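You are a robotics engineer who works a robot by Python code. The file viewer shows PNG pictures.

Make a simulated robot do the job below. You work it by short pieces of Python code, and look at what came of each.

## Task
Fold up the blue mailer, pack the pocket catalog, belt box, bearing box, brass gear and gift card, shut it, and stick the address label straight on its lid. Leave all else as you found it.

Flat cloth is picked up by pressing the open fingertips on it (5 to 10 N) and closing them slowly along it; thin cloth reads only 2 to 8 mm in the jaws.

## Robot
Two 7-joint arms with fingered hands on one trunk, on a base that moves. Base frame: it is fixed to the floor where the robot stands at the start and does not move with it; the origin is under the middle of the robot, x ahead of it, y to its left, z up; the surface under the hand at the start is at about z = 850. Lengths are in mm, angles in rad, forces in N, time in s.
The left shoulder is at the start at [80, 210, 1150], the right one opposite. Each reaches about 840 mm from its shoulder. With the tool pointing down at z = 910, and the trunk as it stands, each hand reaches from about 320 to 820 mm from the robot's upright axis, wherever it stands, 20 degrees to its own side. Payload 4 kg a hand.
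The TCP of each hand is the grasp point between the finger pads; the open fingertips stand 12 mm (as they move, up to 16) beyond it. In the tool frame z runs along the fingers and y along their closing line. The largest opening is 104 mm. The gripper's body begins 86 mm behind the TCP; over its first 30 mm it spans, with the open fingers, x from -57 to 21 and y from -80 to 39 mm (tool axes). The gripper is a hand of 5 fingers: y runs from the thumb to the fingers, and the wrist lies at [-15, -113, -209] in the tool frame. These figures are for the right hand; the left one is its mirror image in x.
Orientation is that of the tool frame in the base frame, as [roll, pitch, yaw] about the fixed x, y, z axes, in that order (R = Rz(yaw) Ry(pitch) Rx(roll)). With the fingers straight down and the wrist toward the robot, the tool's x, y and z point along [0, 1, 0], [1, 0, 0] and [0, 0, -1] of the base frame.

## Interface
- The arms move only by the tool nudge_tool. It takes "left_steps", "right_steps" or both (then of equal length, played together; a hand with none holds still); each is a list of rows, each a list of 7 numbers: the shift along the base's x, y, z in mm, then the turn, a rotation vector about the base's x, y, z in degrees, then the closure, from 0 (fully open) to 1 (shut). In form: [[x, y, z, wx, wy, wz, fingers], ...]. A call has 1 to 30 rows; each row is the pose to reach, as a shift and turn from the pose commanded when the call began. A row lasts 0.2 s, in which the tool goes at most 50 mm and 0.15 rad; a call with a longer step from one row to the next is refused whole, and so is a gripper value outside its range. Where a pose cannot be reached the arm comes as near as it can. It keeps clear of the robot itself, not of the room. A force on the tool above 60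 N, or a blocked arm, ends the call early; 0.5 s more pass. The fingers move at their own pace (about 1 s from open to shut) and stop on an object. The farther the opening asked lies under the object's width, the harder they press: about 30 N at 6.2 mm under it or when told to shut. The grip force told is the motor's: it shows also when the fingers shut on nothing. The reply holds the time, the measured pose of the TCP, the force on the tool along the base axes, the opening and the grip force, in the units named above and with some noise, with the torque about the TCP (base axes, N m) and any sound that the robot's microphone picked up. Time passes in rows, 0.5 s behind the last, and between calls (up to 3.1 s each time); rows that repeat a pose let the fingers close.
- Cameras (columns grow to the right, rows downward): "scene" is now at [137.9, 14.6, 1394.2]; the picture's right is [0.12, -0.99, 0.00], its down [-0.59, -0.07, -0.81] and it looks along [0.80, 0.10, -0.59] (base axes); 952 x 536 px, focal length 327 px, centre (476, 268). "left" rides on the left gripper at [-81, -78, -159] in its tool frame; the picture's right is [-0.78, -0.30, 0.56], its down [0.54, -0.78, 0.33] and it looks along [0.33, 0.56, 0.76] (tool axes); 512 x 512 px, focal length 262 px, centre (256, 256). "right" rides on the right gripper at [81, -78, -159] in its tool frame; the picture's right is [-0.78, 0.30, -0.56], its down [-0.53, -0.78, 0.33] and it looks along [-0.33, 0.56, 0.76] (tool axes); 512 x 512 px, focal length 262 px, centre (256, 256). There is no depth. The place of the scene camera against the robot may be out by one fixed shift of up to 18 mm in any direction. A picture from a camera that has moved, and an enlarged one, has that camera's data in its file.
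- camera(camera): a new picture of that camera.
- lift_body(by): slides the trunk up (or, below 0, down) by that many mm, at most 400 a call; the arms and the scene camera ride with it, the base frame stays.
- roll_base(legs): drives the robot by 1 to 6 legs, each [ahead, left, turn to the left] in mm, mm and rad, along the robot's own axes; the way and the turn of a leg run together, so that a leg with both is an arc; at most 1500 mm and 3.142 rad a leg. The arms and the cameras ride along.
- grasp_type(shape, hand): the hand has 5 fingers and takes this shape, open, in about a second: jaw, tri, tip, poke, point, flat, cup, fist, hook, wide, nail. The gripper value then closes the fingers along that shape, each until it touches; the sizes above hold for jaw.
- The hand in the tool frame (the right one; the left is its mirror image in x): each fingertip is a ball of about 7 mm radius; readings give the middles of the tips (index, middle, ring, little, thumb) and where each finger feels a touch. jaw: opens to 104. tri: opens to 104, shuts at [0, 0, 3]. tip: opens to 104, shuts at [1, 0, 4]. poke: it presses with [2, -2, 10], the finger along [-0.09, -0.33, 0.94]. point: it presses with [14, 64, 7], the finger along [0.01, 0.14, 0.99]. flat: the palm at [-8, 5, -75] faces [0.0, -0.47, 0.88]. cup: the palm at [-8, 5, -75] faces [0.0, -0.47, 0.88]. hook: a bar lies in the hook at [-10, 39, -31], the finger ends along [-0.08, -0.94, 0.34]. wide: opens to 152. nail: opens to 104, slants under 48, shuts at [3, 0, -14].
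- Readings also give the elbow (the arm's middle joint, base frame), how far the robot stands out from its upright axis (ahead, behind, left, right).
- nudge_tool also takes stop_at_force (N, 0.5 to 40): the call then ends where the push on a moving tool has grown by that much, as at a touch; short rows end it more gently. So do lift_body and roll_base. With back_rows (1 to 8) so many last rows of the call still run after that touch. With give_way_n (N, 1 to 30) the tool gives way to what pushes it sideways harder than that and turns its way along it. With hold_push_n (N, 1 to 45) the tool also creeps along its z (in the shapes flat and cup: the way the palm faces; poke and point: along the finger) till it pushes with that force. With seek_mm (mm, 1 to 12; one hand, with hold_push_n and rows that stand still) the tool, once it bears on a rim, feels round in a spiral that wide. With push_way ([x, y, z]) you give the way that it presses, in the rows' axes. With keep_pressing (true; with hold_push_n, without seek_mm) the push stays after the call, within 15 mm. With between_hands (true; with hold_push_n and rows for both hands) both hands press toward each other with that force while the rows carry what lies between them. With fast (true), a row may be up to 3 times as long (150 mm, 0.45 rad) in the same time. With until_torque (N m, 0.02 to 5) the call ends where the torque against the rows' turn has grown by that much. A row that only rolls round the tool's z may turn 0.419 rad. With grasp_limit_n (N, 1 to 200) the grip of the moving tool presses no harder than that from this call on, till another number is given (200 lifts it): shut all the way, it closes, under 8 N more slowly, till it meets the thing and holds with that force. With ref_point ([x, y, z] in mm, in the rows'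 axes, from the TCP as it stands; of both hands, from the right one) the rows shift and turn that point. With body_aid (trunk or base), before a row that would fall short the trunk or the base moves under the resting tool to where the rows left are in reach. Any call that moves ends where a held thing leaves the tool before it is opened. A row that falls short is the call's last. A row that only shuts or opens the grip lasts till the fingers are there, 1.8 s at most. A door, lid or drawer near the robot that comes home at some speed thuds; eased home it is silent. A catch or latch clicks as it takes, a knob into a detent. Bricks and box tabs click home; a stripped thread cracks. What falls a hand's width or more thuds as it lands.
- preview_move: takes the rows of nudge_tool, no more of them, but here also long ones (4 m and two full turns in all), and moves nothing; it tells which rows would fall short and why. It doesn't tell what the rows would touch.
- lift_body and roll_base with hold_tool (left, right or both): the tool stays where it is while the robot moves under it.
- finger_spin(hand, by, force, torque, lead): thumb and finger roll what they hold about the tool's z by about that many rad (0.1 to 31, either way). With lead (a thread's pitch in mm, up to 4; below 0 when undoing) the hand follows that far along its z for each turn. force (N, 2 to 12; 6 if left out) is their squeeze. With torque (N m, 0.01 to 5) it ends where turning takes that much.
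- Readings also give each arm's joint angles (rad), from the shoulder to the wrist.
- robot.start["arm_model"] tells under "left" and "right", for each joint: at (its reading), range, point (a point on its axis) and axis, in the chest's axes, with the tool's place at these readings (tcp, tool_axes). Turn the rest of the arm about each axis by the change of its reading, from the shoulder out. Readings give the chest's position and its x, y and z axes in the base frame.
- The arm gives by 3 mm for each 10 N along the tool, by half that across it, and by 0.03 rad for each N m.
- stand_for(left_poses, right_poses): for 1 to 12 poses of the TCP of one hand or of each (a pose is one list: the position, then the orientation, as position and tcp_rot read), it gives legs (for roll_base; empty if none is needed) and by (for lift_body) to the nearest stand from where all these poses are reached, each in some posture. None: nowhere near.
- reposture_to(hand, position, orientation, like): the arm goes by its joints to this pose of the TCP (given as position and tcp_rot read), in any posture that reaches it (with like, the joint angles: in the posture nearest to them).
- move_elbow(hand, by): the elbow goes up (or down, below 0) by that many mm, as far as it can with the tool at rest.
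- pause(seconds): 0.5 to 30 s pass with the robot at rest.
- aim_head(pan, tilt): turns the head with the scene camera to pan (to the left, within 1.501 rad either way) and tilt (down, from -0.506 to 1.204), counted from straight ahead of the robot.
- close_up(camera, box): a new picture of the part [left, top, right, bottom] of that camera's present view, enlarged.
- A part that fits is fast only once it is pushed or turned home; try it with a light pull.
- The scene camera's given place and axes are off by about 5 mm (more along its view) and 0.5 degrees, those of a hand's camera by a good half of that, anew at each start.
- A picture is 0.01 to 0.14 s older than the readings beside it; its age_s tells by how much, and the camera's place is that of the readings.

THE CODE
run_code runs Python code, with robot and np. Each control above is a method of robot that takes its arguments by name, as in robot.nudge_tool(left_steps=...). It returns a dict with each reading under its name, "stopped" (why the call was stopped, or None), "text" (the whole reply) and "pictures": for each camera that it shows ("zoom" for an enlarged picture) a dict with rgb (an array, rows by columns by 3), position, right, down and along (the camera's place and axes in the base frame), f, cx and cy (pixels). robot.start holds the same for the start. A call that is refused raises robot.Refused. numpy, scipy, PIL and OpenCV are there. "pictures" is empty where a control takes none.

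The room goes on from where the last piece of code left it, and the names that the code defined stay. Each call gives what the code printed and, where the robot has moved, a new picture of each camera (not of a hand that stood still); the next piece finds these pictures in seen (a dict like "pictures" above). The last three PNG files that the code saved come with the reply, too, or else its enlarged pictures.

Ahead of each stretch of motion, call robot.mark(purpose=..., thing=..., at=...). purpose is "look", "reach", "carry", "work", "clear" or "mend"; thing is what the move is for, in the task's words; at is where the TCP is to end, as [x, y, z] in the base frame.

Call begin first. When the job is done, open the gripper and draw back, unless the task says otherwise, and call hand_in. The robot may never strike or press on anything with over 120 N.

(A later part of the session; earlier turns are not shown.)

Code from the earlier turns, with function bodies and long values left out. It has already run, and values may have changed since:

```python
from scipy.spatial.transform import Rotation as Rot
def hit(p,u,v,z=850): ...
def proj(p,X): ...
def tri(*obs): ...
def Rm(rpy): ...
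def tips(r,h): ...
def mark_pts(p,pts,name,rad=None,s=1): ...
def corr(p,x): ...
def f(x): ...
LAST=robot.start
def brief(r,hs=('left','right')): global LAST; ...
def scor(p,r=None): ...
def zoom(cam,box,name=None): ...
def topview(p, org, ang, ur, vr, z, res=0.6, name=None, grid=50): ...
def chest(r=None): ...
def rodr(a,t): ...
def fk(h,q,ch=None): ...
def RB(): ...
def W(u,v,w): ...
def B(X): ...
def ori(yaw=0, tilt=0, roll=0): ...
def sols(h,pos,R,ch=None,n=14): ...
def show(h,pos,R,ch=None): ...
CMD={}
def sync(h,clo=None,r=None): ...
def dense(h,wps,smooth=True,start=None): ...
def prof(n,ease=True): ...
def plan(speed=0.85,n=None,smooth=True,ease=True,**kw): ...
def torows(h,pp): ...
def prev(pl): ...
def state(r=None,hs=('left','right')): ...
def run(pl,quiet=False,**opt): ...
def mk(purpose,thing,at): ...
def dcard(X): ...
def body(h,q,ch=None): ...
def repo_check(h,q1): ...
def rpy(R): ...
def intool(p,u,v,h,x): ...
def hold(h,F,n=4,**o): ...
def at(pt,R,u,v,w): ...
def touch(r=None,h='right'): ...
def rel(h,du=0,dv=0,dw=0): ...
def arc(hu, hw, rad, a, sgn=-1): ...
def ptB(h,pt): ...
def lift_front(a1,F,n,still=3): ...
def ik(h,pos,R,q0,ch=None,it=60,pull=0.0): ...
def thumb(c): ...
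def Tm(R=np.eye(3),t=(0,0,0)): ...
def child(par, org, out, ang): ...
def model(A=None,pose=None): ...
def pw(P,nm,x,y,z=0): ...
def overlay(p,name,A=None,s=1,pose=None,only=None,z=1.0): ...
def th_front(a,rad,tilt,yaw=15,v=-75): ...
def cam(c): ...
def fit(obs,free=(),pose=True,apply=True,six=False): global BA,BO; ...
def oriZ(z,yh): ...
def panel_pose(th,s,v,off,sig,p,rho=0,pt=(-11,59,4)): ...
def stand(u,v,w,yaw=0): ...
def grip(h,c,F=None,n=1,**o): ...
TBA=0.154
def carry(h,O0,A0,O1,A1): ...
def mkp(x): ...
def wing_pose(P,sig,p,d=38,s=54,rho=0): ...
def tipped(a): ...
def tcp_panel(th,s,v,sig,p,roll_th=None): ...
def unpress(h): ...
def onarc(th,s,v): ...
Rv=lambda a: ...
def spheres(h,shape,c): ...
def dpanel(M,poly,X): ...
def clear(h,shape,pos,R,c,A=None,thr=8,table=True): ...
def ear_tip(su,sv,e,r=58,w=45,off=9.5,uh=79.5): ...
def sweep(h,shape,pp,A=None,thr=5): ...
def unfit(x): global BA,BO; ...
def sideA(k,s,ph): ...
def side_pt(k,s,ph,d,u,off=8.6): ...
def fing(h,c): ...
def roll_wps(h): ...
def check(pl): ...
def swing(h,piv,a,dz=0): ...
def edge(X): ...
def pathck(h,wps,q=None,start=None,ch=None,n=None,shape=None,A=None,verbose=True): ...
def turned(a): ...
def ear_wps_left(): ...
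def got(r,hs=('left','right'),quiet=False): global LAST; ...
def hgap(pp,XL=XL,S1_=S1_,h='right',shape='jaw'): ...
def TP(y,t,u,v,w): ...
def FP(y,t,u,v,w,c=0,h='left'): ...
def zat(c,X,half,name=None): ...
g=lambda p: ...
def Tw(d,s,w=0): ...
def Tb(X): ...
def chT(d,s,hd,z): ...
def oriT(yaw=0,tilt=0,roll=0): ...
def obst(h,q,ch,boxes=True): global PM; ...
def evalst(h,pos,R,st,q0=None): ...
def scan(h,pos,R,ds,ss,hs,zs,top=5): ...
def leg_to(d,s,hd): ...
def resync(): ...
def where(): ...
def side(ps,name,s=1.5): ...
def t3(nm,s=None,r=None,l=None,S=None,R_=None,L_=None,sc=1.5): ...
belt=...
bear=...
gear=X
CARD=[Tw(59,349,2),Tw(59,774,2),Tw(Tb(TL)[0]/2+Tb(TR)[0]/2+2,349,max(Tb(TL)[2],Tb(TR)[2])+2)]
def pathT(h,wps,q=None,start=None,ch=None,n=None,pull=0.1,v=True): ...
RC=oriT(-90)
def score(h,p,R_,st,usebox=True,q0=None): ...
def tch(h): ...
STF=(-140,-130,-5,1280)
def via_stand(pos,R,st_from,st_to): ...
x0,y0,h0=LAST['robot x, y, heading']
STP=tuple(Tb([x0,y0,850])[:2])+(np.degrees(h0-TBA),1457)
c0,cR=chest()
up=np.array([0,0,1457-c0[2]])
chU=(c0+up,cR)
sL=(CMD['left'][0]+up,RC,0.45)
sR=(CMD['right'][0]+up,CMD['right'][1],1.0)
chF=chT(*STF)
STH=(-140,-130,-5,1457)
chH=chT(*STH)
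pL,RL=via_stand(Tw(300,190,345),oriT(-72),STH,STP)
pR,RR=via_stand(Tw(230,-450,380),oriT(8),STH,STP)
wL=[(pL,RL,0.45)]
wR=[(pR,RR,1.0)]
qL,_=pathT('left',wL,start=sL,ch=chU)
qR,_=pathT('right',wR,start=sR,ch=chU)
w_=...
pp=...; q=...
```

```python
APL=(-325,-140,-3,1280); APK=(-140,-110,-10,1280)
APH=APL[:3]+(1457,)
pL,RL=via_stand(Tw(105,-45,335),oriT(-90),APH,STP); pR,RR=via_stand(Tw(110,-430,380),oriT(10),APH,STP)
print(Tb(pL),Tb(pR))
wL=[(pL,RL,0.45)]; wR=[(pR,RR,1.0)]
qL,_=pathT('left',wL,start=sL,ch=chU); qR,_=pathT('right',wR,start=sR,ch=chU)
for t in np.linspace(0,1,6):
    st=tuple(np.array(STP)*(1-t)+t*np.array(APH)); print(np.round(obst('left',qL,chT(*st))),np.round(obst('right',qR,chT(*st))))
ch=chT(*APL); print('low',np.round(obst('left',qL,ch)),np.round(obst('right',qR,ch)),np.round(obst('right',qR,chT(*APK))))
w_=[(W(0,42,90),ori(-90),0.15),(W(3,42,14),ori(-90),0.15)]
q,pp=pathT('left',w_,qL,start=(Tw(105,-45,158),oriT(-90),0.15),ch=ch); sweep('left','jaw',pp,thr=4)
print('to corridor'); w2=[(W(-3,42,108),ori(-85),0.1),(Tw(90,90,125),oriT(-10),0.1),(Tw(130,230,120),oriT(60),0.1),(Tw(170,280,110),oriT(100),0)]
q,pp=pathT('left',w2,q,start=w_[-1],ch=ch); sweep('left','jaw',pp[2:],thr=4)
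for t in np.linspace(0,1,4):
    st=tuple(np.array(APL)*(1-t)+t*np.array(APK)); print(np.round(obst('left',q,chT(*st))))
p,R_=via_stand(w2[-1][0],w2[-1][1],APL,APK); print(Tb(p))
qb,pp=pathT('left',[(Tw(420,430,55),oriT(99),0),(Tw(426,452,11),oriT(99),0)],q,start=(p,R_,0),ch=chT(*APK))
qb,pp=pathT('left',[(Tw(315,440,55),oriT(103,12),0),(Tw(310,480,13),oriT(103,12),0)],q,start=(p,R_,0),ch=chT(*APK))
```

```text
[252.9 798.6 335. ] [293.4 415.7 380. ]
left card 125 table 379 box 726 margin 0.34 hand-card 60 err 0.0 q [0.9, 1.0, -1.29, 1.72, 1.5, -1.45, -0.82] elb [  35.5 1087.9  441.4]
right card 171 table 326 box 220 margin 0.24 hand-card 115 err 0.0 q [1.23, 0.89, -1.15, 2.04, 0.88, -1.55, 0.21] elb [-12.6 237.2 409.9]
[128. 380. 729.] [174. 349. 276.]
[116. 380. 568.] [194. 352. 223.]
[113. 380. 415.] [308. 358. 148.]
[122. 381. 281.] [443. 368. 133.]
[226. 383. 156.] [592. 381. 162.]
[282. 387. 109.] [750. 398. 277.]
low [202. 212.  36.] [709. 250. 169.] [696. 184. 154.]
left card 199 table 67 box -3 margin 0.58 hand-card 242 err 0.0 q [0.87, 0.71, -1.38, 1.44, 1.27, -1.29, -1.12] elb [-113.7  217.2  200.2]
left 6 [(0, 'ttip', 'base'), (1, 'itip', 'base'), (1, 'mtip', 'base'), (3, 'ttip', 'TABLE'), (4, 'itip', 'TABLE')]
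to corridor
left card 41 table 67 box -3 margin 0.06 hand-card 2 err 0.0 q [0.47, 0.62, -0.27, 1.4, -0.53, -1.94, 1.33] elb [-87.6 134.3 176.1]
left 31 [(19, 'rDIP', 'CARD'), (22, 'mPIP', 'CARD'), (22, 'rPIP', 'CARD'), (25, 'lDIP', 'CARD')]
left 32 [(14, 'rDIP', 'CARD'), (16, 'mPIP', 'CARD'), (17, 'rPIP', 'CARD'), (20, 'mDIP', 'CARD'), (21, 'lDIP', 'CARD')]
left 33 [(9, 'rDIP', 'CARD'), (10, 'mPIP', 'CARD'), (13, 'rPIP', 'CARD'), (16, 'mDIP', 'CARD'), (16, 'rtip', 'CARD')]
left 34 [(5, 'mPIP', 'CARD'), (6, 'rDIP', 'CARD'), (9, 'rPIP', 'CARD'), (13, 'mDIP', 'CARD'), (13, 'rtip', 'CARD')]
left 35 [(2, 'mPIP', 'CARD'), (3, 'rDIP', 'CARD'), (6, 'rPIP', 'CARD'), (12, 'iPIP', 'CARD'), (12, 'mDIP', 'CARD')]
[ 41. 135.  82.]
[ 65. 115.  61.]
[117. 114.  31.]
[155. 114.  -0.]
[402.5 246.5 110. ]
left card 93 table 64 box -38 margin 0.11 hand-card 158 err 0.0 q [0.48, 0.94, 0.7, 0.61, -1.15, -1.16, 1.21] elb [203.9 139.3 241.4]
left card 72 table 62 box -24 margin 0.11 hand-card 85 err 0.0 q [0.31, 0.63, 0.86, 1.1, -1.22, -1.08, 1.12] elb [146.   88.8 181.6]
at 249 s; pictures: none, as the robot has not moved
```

```python
mk('carry','pocket catalog',W(3,42,14))
r=got(robot.lift_body(by=round(1457-LAST['chest position'][2])),quiet=True); resync(); where()
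if not r['stopped']:
    pl=plan(left=wL,right=wR,speed=0.7)
    print(robot.preview_move(**{h+'_steps':torows(h,pp) for h,pp in pl.items()})['text'][:60])
    r=run(pl,quiet=True); where(); print(tch('left'))
```

```text
robot [-166.5  664.3] 2.3 chest z 1454.7 [-830.0, 10.0] head [0.002, 0.949]
  left [466.8 785.8 325.4] yaw -90 roll -0 tilt -0 elb [182.3 954.8 516.5] F [-1.2 -0.  -0.4] gap 89.1 grip 13.8 [0.17, 1.32, -0.91, 0.43, 1.51, -1.52, -1.46]
  right [255.6 183.  395.8] yaw -8 roll 0 tilt 0 elb [-116.8  202.6  444.3] F [0.1 0.8 0.1] gap 0.0 grip 13.9 [1.69, 1.04, -1.07, 1.78, 1.09, -1.46, -0.01]
every row is in reach
left fingertips at the last pose, as n
  !! right off by [-1.4  3.2  2.5]
robot [-166.5  664.3] 2.3 chest z 1455.1 [-830.0, 10.0] head [0.002, 0.949]
  left [251.9 798.3 334.8] yaw -85 roll 0 tilt 0 elb [  31.2 1045.   395.9] F [-0.4  0.3 -0.7] gap 88.8 grip 13.8 [0.81, 0.82, -1.06, 1.74, 1.34, -1.65, -0.83]
  right [292.  418.8 382.5] yaw 15 roll -0 tilt -0 elb [-16.7 219.  437.5] F [-0.5  0.3  0.3] gap 0.0 grip 14.2 [1.29, 1.0, -1.24, 2.06, 0.95, -1.48, 0.29]
[[249.7, 754.4, 332.6], [268.0, 756.9, 331.6], [284.3, 758.2, 333.7], None, [247.4, 839.9, 332.2]]
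at 255 s; pictures: scene, right, left
```

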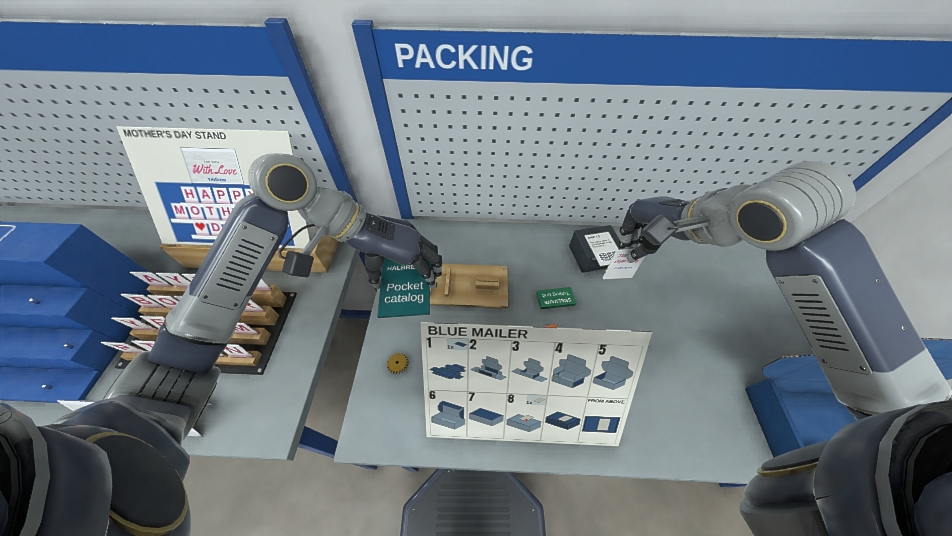

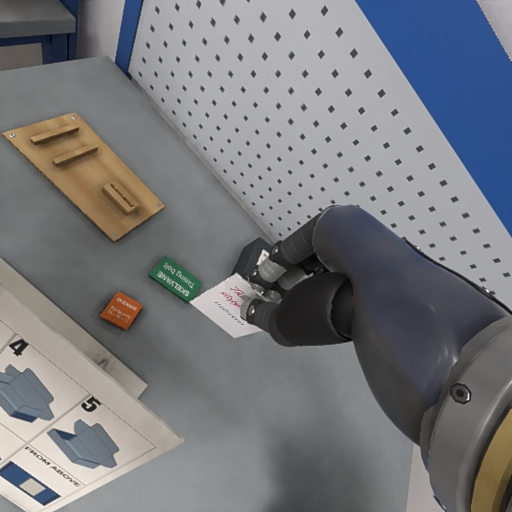

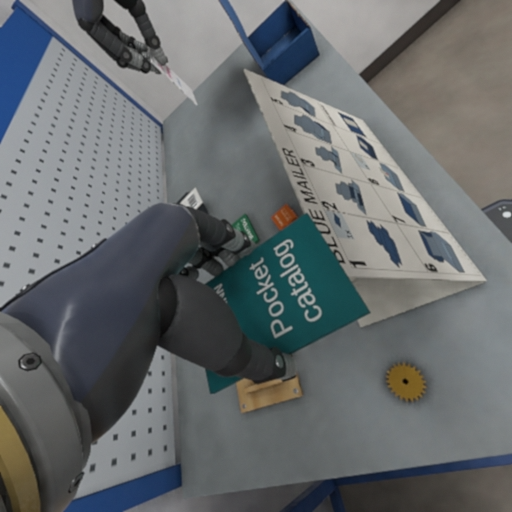

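```python
def legs_via(sts):
    x0,y0,h0=LAST['robot x, y, heading']; out=[]
    for d,s,hd in sts:
        P=Tw(d,s); h1=TBA+np.radians(hd); th=h1-h0
        D=Rot.from_euler('z',-h0).apply([P[0]-x0,P[1]-y0,0])[:2]
        V_=np.eye(2) if abs(th)<1e-4 else np.array([[np.sin(th),-(1-np.cos(th))],[1-np.cos(th),np.sin(th)]])/th
        a,l=np.linalg.solve(V_,D); out.append([float(round(a,1)),float(round(l,1)),float(round(th,4))]); x0,y0,h0=P[0],P[1],h1
    return out
lg=legs_via([(-325,380,-3),(-325,-140,-3)]); print(lg)
r=got(robot.roll_base(legs=lg),quiet=True); resync(); where()
sC=zat('scene',W(0,0,100),70); overlay(sC,'o1.png')
Ln=cam('left'); overlay(Ln,'o2.png',s=2,only=('base','F','K','rL','rR','lid','tuck'))
```

```text
[[-156.8, -285.3, -0.0924], [27.2, -519.3, 0.0]]
robot [-326.1 -106.2] -3.5 chest z 1454.7 [-830.0, 10.0] head [0.002, 0.949]
  left [101.  -18.5 336.3] yaw -90 roll 0 tilt 0 elb [-90.1 257.  394.8] F [ 0.4 -0.5  0.3] gap 86.3 grip 14.1 [0.81, 0.82, -1.06, 1.75, 1.34, -1.65, -0.83]
  right [ 102.9 -401.5  383.7] yaw 10 roll -0 tilt -0 elb [-225.2 -569.4  437.8] F [ 0.6 -0.3 -0.8] gap 0.0 grip 13.9 [1.29, 1.0, -1.23, 2.06, 0.96, -1.48, 0.29]
at 261 s; pictures: scene, right, left, o1.png, o2.png
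```

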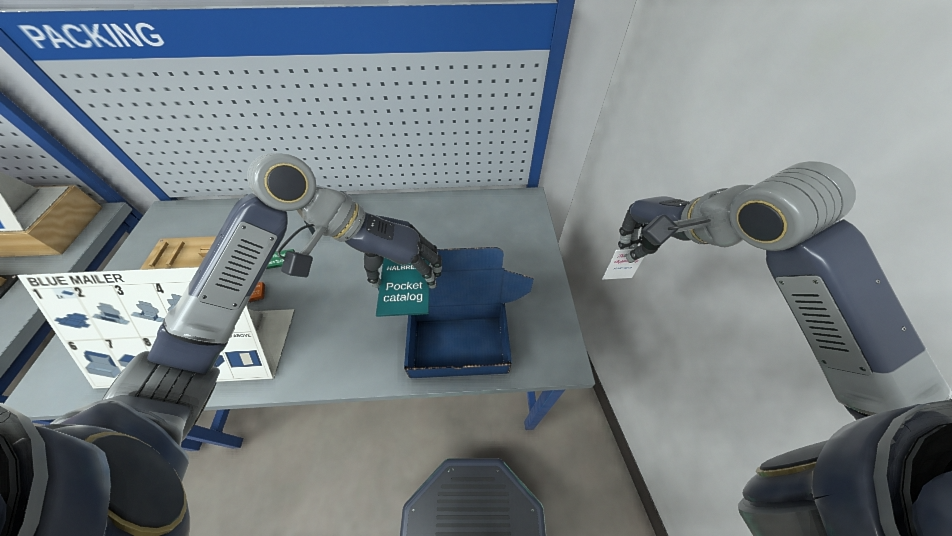

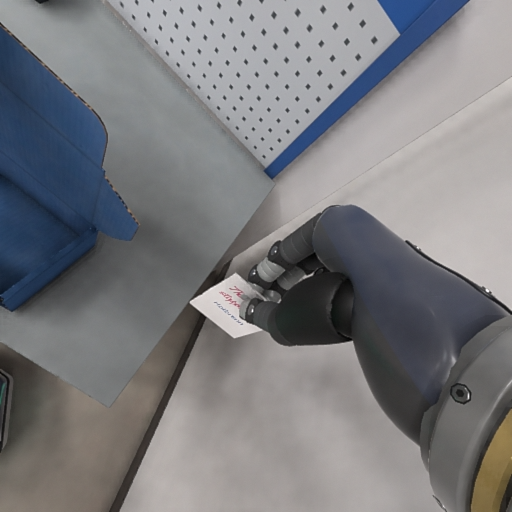

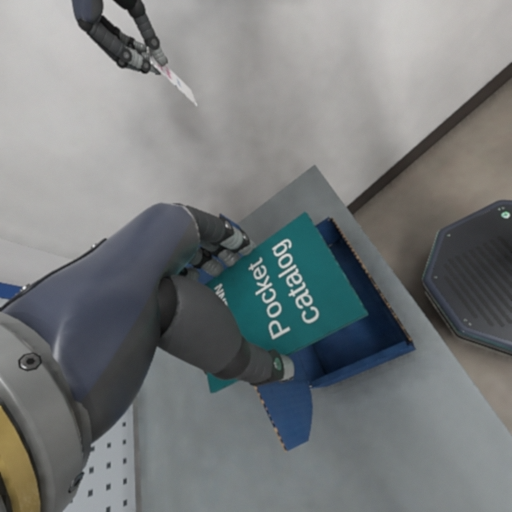

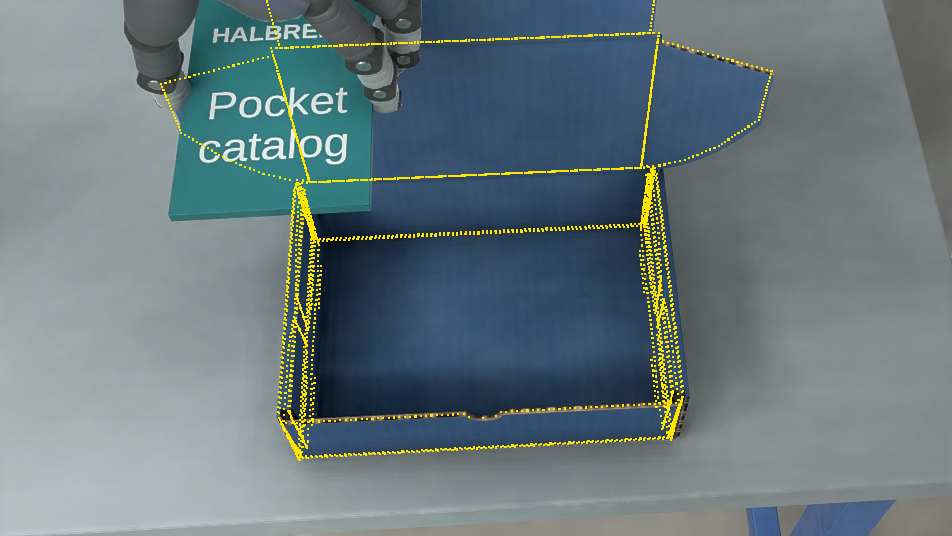

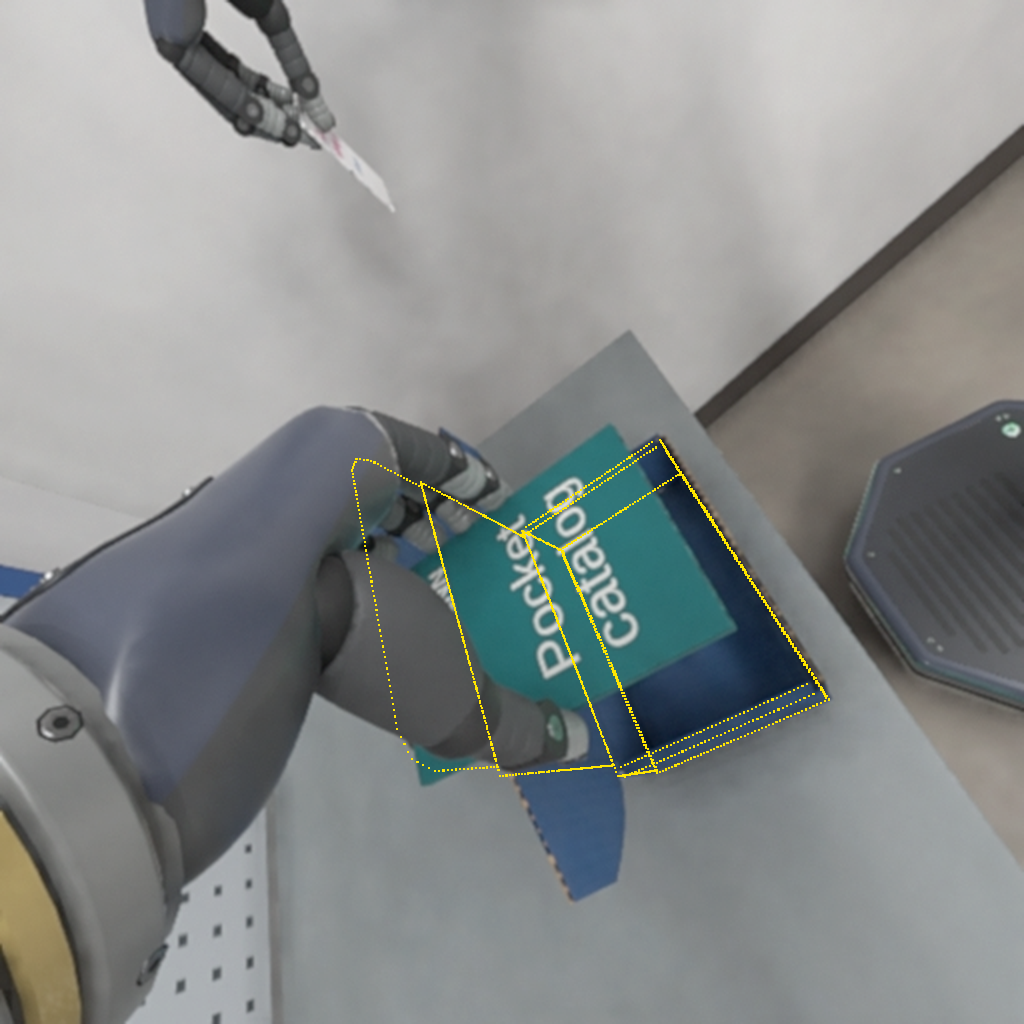

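```python
r=got(robot.lift_body(by=round(1280-LAST['chest position'][2])),quiet=True); resync()
w_=[(W(3,43,105),ori(-90),0.45),(W(5,42,45),ori(-90),0.45)]
pl=plan(left=w_,speed=0.6)
r=run(pl,quiet=True); state(hs=('left',))
Ln=cam('left'); overlay(Ln,'o2.png',s=2,only=('base','F','K','rL','rR'))
sC=zat('scene',W(0,0,60),70,'z1.png')
```

```text
L [ 4.  42.1 45.9] yaw -90 roll 0 tilt 0 F [ 0.   0.1 -0.5] gap 85.3 grip 14.2 elb [-228.3  317.7  187.9] q [0.72, 0.66, -1.19, 1.49, 1.17, -1.39, -1.03]
at 265 s; pictures: scene, right, left, o2.png, z1.png
```

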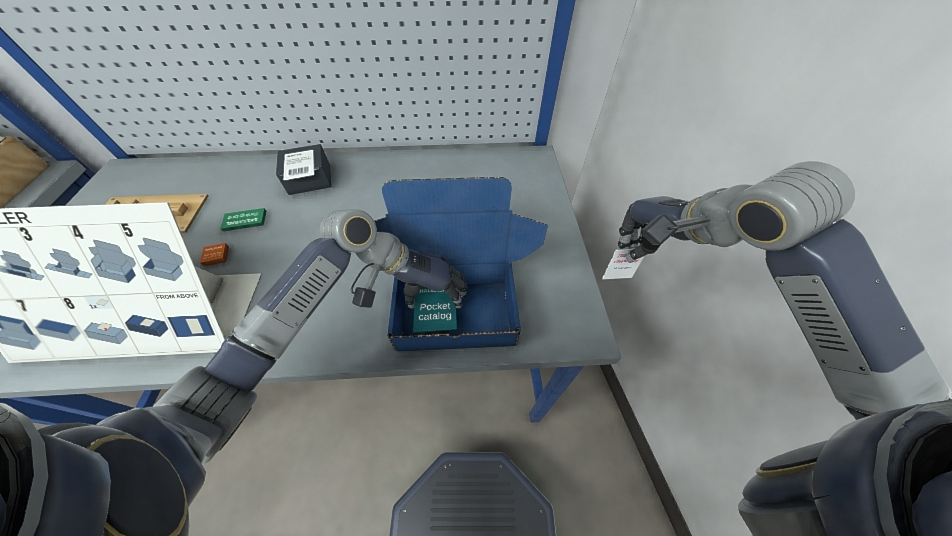

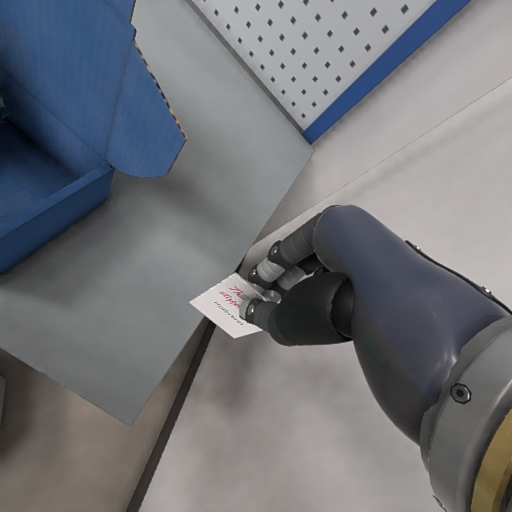

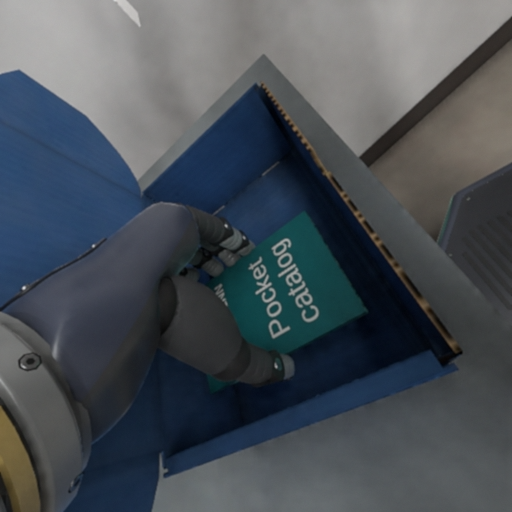

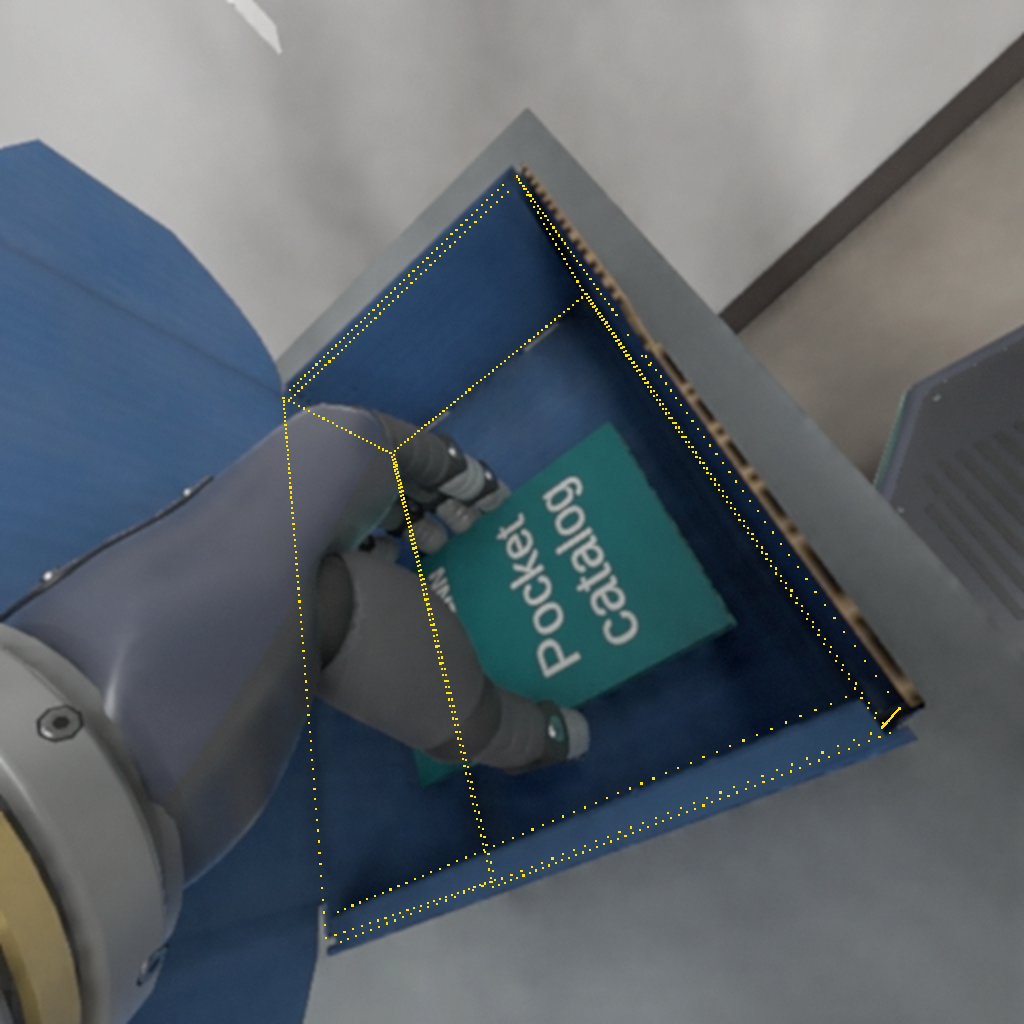

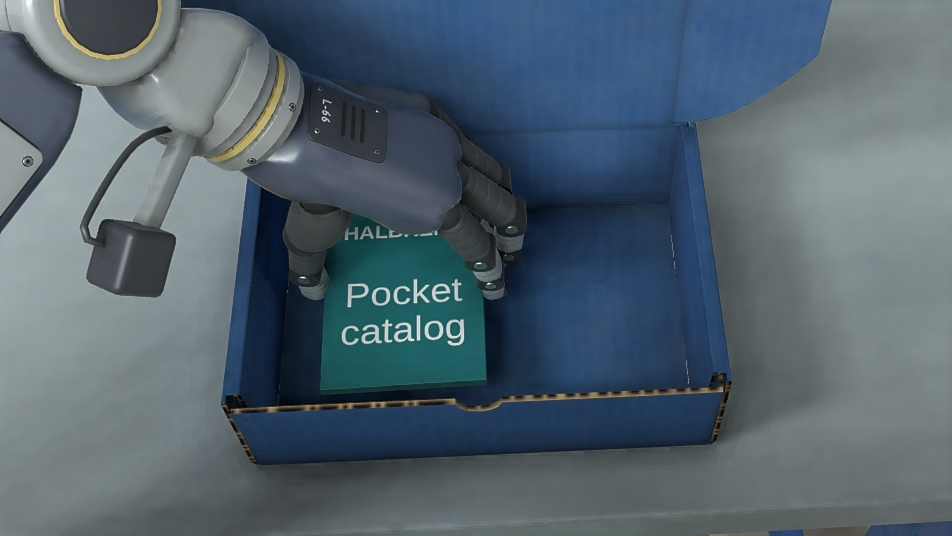

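```python
sync('left',0.45)
r=run(plan(left=[(W(6,42,14),ori(-90),0.45)],n=3),quiet=True); state(hs=('left',))
mk('clear','pocket catalog',W(0,42,108))
r=grip('left',0.06,200,quiet=True); state(hs=('left',))
sC=zat('scene',W(0,0,60),70,'z1.png')
```

```text
L [ 8.1 40.4 14.4] yaw -90 roll 0 tilt 0 F [-1.   1.7  5.2] gap 84.6 grip 14.0 elb [-231.9  312.3  182.8] q [0.71, 0.62, -1.2, 1.41, 1.15, -1.33, -1.1]
  .. {'left_mean force': [-0.04, 0.23, 0.49], 'right_mean force': [-0.1, 0.13, -0.21]}
L [ 6.7 39.7 14. ] yaw -90 roll -0 tilt 1 F [-0.7 -0.5  0.7] gap 96.7 grip 0.1 elb [-232.5  313.   182.5] q [0.71, 0.62, -1.2, 1.41, 1.15, -1.33, -1.1]
at 269 s; pictures: scene, left, z1.png
```

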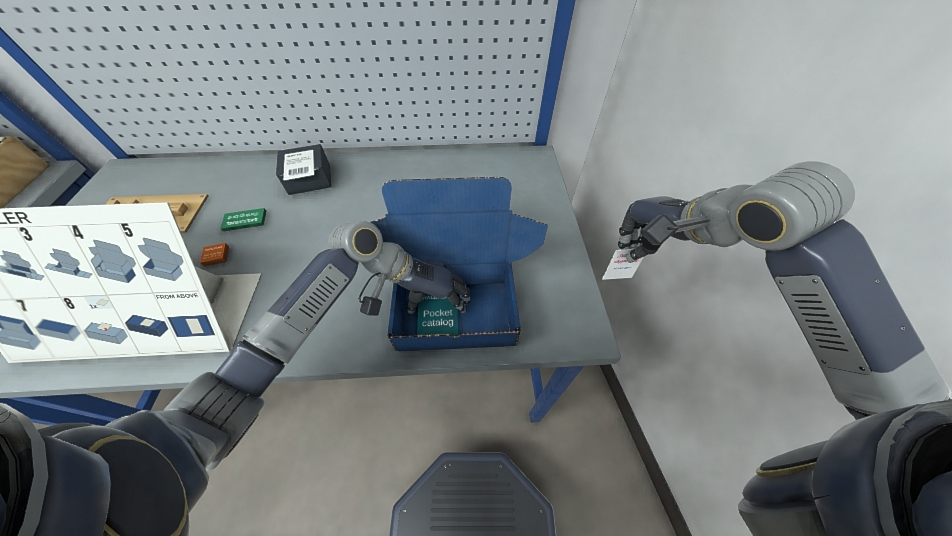

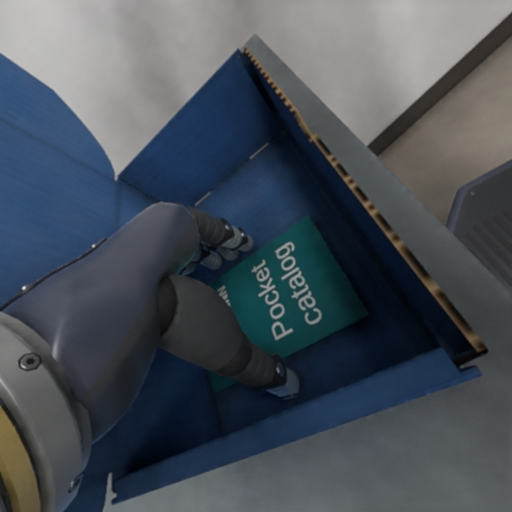

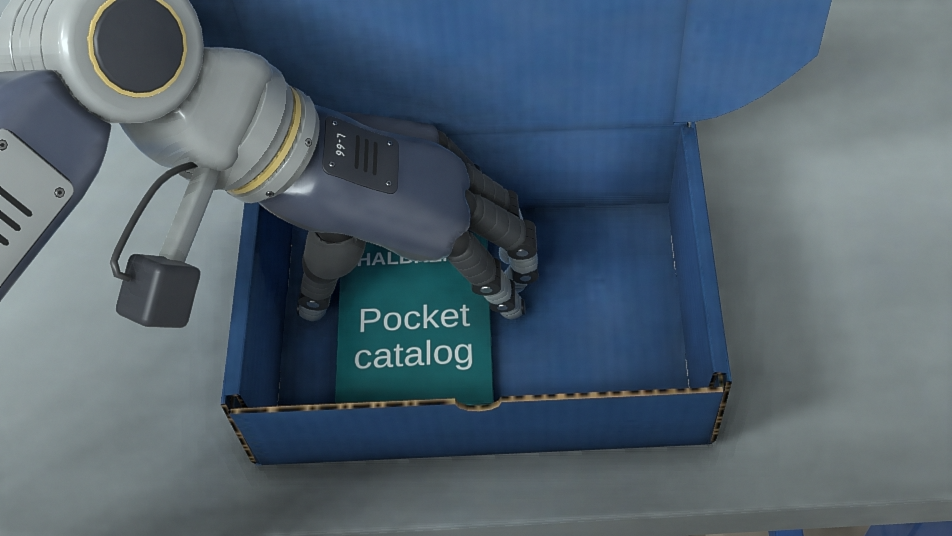

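```python
tasks=[(Tw(426,452,11),oriT(99)),(Tw(310,480,13),oriT(103.5,10))]
Q0=[np.array([0.9,0.7,-0.2,1.0,-0.5,-1.5,1.25]),np.array([0.4,0.9,0.7,0.7,-1.15,-1.15,1.2])]
out=[]
for d in (-125,-170):
  for s in (-80,-30,20,70):
    for hd in (-30,-15,0):
      for z in (1200,1280):
        ch=chT(d,s,hd,z); sc=[];el=[]
        for p,R_ in tasks:
            for q0 in Q0:
                q,e,mg,P=ik('left',p,R_,q0,ch,it=40,pull=0.1); dc,dt,db=obst('left',q,ch)
                sc.append(min(dc,db,mg*250,(q[3]-0.2)*250) if e<2 else -99); el.append(Tb(P[3]).tolist())
            if min(sc)<-20: break
        else: out.append((min(sc),(d,s,hd,z),np.round(sc).tolist(),el))
out.sort(key=lambda o:-o[0])
for o in out[:8]: print(o)
```

```text
(np.float64(34.35182360372859), (-170, -80, 0, 1200), [35.0, 43.0, 36.0, 34.0], [[146.9, 236.3, 195.9], [173.0, 180.2, 209.4], [69.1, 214.0, 108.4], [119.6, 128.5, 132.4]])
(np.float64(31.10018073999916), (-125, -80, 0, 1280), [36.0, 31.0, 35.0, 35.0], [[149.0, 228.0, 221.0], [184.6, 163.2, 236.4], [63.5, 199.6, 158.2], [114.8, 124.1, 174.3]])
(np.float64(26.26080627300074), (-170, -30, -15, 1280), [37.0, 26.0, 36.0, 39.0], [[149.2, 228.3, 207.1], [185.3, 161.6, 227.6], [64.7, 199.4, 151.6], [111.6, 128.1, 169.6]])
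(np.float64(20.671884187010207), (-125, -30, 0, 1280), [21.0, 41.0, 21.0, 54.0], [[140.7, 253.8, 204.2], [175.2, 176.3, 223.1], [51.6, 230.6, 149.7], [95.3, 147.8, 165.1]])
(np.float64(19.535134462613982), (-170, 20, -15, 1200), [37.0, 20.0, 25.0, 46.0], [[157.1, 250.7, 125.8], [193.2, 160.9, 160.2], [75.3, 234.3, 73.4], [121.1, 139.6, 101.6]])
(np.float64(19.47933620414048), (-170, 20, -15, 1280), [20.0, 41.0, 19.0, 52.0], [[141.2, 254.5, 193.9], [174.6, 177.4, 217.3], [51.4, 233.5, 144.8], [90.7, 154.5, 161.8]])
(np.float64(19.32912830270695), (-125, -30, 0, 1200), [33.0, 19.0, 26.0, 41.0], [[153.5, 252.7, 134.8], [192.5, 160.6, 163.8], [73.3, 233.2, 78.4], [123.7, 135.9, 103.6]])
(np.float64(18.211683285885385), (-170, 70, -30, 1280), [37.0, 18.0, 27.0, 53.0], [[150.2, 237.8, 168.3], [188.4, 158.8, 197.0], [58.3, 221.3, 134.7], [92.1, 156.2, 147.4]])
at 269 s; pictures: none, as the robot has not moved
```

```python
def stnow():
    x0,y0,h0=LAST['robot x, y, heading']; return tuple(Tb([x0,y0,850])[:2])+(np.degrees(h0-TBA),LAST['chest position'][2])
APK=(-150,-65,-5,1280)
sync('left',0.06)
w2=[(W(4,41,105),ori(-88),0.1),(Tw(105,40,122),oriT(-50),0.3),(Tw(175,190,118),oriT(25),0.5)]
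q,pp=pathT('left',w2); sweep('left','jaw',pp[2:],thr=6)
for t in np.linspace(0,1,4):
    st=tuple(np.array(stnow())*(1-t)+t*np.array(APK)); print(np.round(obst('left',q,chT(*st))),np.round(obst('right',np.array(LAST['right_joint angles']),chT(*st))))
p,R_=via_stand(w2[-1][0],w2[-1][1],stnow(),APK); print(Tb(p))
for rl in (0,-8,8):
    RBELT=oriT(99,0,0)@Rot.from_euler('y',rl,degrees=True).as_matrix(); print(rl,'wrist',Tb(Tw(426,452,11)+RBELT@np.array([15,-113,-209])))
    qb,pp=pathT('left',[(Tw(400,350,100),oriT(68),0),(Tw(424,445,55),RBELT,0),(Tw(426,452,11),RBELT,0)],q,start=(p,R_,0),ch=chT(*APK))
RBEAR=oriT(103.5,10)
qb,pp=pathT('left',[(Tw(360,350,90),oriT(72,5),0.2),(Tw(315,460,50),RBEAR,0.3),(Tw(310,480,13),RBEAR,0.3)],q,start=(p,R_,0),ch=chT(*APK))
```

```text
left card 108 table 67 box -7 margin 0.44 hand-card 99 err 0.0 q [0.71, 0.36, -0.54, 1.86, -0.03, -1.56, 0.35] elb [-172.2  156.3  143.5]
[105. 157.  63.] [681. 263. 153.]
[103. 116.  47.] [657. 247. 125.]
[109.  88.  71.] [637. 222. 114.]
[106.  82.  83.] [622. 206.  90.]
[358.7 217.9 118.1]
0 wrist [428.9 338.  220. ]
left card 68 table 64 box 18 margin 0.43 hand-card 108 err 0.0 q [0.29, 0.93, 0.64, 0.61, -1.13, -1.24, 1.32] elb [179.3 171.2 238.7]
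-8 wrist [400.3 333.5 215.9]
left card 78 table 61 box 16 margin 0.43 hand-card 108 err 0.0 q [0.22, 0.82, 0.69, 0.81, -1.06, -1.15, 1.3] elb [160.4 151.8 215.9]
8 wrist [457.7 342.6 220.1]
left card 56 table 65 box 19 margin 0.27 hand-card 108 err 0.0 q [0.39, 1.07, 0.54, 0.31, -1.16, -1.31, 1.39] elb [197.  201.8 271.6]
left card 61 table 63 box 30 margin 0.44 hand-card 75 err 0.0 q [0.11, 0.61, 0.81, 1.13, -1.18, -1.22, 1.21] elb [113.2 125.4 177.9]
at 269 s; pictures: none, as the robot has not moved
```

```python
APK=(-150,-48,-5,1280)
pl=plan(left=w2,speed=0.85)
print(robot.preview_move(left_steps=torows('left',pl['left']))['text'][:40])
mk('reach','belt box',Tw(426,452,11))
r=run(pl,quiet=True); where()
q=np.array(LAST['left_joint angles'])
cl=[obst('left',q,chT(*(np.array(stnow())*(1-t)+t*np.array(APK)))) for t in np.linspace(0,1,6)]; print(np.round(cl))
if np.min(cl)>25 and not r['stopped']:
    r=got(robot.roll_base(legs=legs_via([APK[:3]])),quiet=True); resync(); where()
    r=got(robot.grasp_type(shape='wide',hand='left'),quiet=True); sync('left',0.0); print(LAST['left_fingertips'],LAST['left_finger_gap'])
```

```text
every row is in reach
left fingertips at
robot [-326.1 -106.2] -3.5 chest z 1280.4 [-655.0, 185.0] head [0.002, 0.949]
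  left [174.4 192.7 118. ] yaw 25 roll -0 tilt -1 elb [-180.1  213.2  162.9] F [ 0.4 -0.2  0.1] gap 51.4 grip 0.0 [1.04, 0.49, -0.97, 1.87, 0.12, -1.57, 0.52]
  right [ 103.3 -400.2  207.4] yaw 10 roll -0 tilt -0 elb [-224.2 -571.1  261.5] F [-0.4  0.1 -0.3] gap 0.0 grip 13.7 [1.29, 1.0, -1.24, 2.06, 0.95, -1.48, 0.28]
[[103. 173.  66.]
 [ 95. 148.  53.]
 [ 95. 126.  53.]
 [ 95. 110.  68.]
 [ 91. 101.  93.]
 [ 74.  99. 118.]]
robot [-152.4  -51.1] -4.8 chest z 1281.7 [-656.0, 184.0] head [0.002, 0.949]
  left [359.4 238.8 117. ] yaw 24 roll -0 tilt -0 elb [  8.  265.4 161.4] F [ 0.3  0.4 -0.4] gap 51.8 grip 0.0 [1.05, 0.48, -0.98, 1.87, 0.11, -1.56, 0.52]
  right [ 274.5 -352.   208.3] yaw 8 roll -0 tilt -0 elb [ -57.2 -514.8  261.4] F [0.3 0.9 0. ] gap 0.0 grip 14.2 [1.29, 1.0, -1.24, 2.06, 0.95, -1.48, 0.28]
[[-5.8, 82.7, -14.2], [10.3, 78.9, -11.1], [27.8, 78.6, -13.6], [44.2, 71.9, -31.6], [1.2, -81.9, -15.4]] 150.1
at 276 s; pictures: scene, right, left
```

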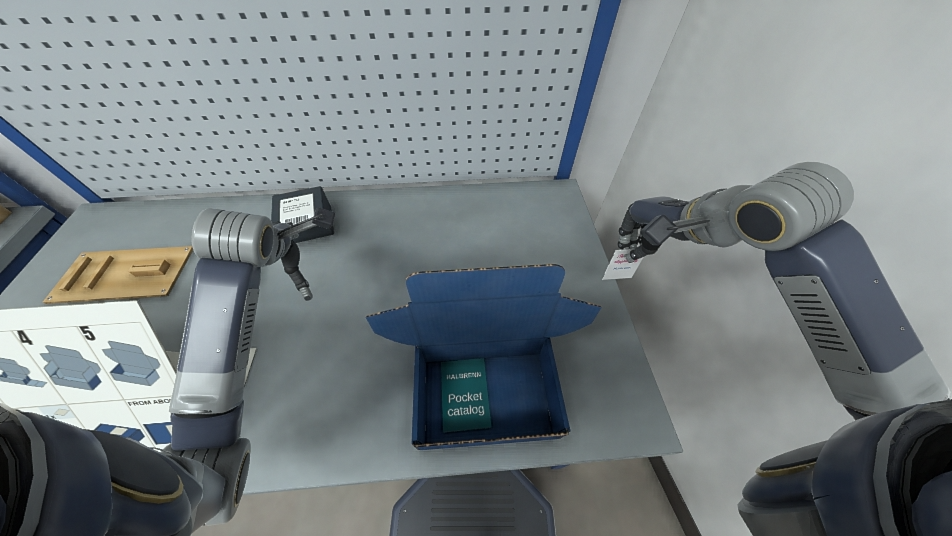

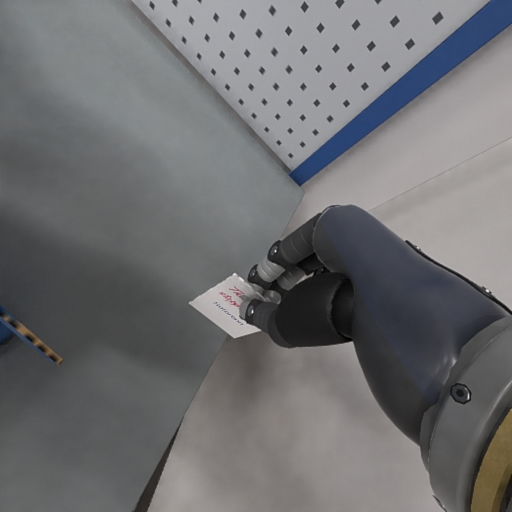

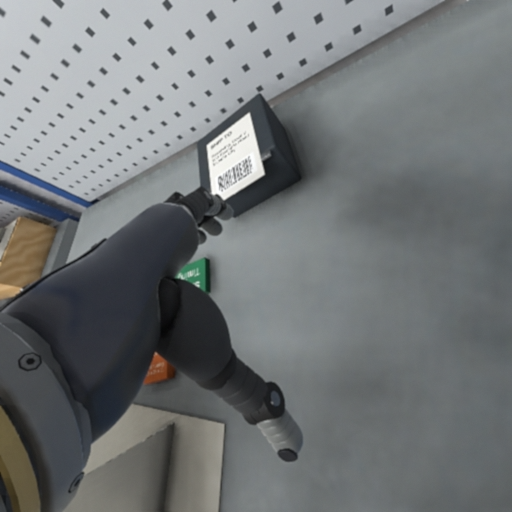

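```python
RBELT=oriT(99)@Rot.from_euler('y',-4,degrees=True).as_matrix()
w3=[(Tw(402,355,98),oriT(66),0.15),(Tw(425,448,50),RBELT,0.22)]
q,pp=pathT('left',w3+[(Tw(426,452,11),RBELT,0.22)])
pl=plan(left=w3,speed=0.8)
r=run(pl,quiet=True); where(); print(np.round(obst('left',np.array(LAST['left_joint angles']),chest())),LAST['left_fingertips'])
zl=zat('left',Tw(426,452,14),150); mark_pts(zl,belt,'a.png',s=2)
```

```text
left card 63 table 63 box 43 margin 0.43 hand-card 97 err 0.0 q [0.25, 0.85, 0.56, 0.72, -1.02, -1.24, 1.35] elb [159.4 176.4 222.4]
robot [-152.4  -51.1] -4.8 chest z 1281.3 [-656.0, 184.0] head [0.002, 0.949]
  left [424.  449.   47.4] yaw 99 roll -4 tilt -0 elb [114.5 292.2 223.3] F [ 0.2  0.1 -0.8] gap 120.0 grip 0.1 [0.73, 0.86, -0.64, 0.88, -0.17, -1.55, 1.58]
  right [ 274.4 -351.9  208.4] yaw 8 roll -0 tilt -0 elb [ -59.5 -512.6  263.7] F [-0.6  0.7  0. ] gap 0.0 grip 14.1 [1.29, 1.0, -1.24, 2.06, 0.95, -1.48, 0.28]
[-11. 102. 161.] [[-5.9, 65.5, -2.9], [11.5, 66.2, -1.2], [27.1, 66.5, -3.3], [42.6, 63.9, -24.3], [-0.1, -66.1, -2.3]]
at 279 s; pictures: scene, left, a.png
```

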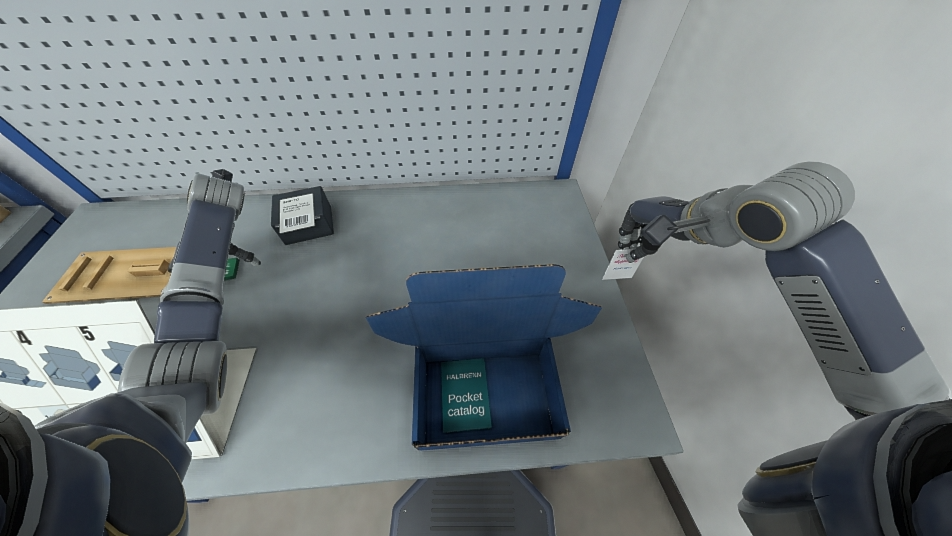

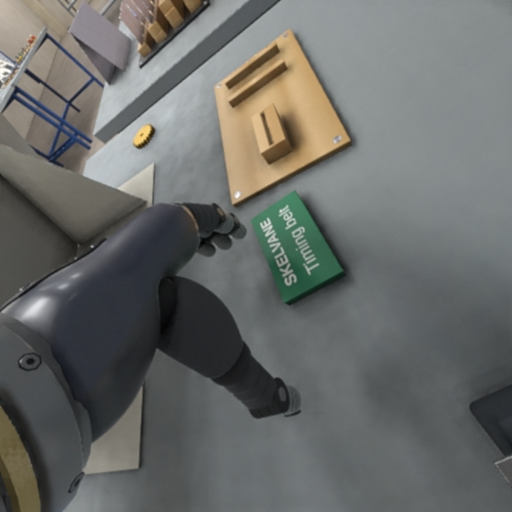

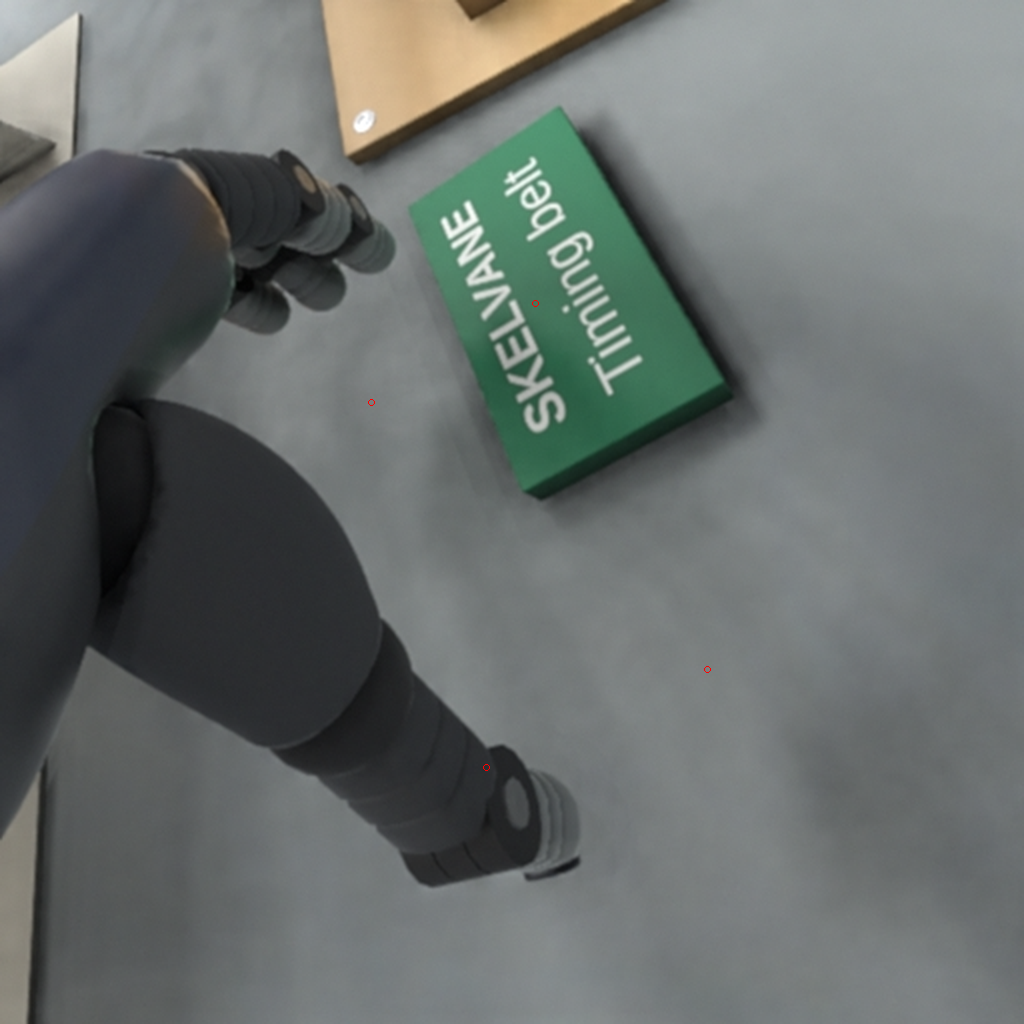

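```python
print('screw FR',Tb(hit(zl,364/2,121/2,861)))
print([Tb(hit(zl,u/2,v/2,863.5)).tolist() for u,v in ((560,105),(408,208),(523,488),(725,383))])
Ln=cam('left'); print(Tb(zl['position']),Tb(Ln['position']),zl['age_s'],zl['f'],zl['cx'],zl['cy'],np.round(zl['along'],2),np.round(Ln['along'],2))
mark_pts(Ln,belt+[gear,Tw(402,598,11),Tw(403,838,11)],'a.png',s=2)
Sn=zoom('scene',[60,200,340,470]); mark_pts(Sn,belt+bear+CARD,'b.png')
Rn=cam('right')
```

```text
screw FR [402.8 600.3  11. ]
[[467.8, 563.7, 13.5], [413.8, 554.8, 13.5], [429.8, 457.6, 13.5], [483.6, 465.2, 13.5]]
[504.  383.8 212.8] [504.  383.8 212.8] 0.026 446.9 213.3 165.5 [-0.4  0.4 -0.8] [-0.4  0.4 -0.8]
at 279 s; pictures: a.png, b.png
```

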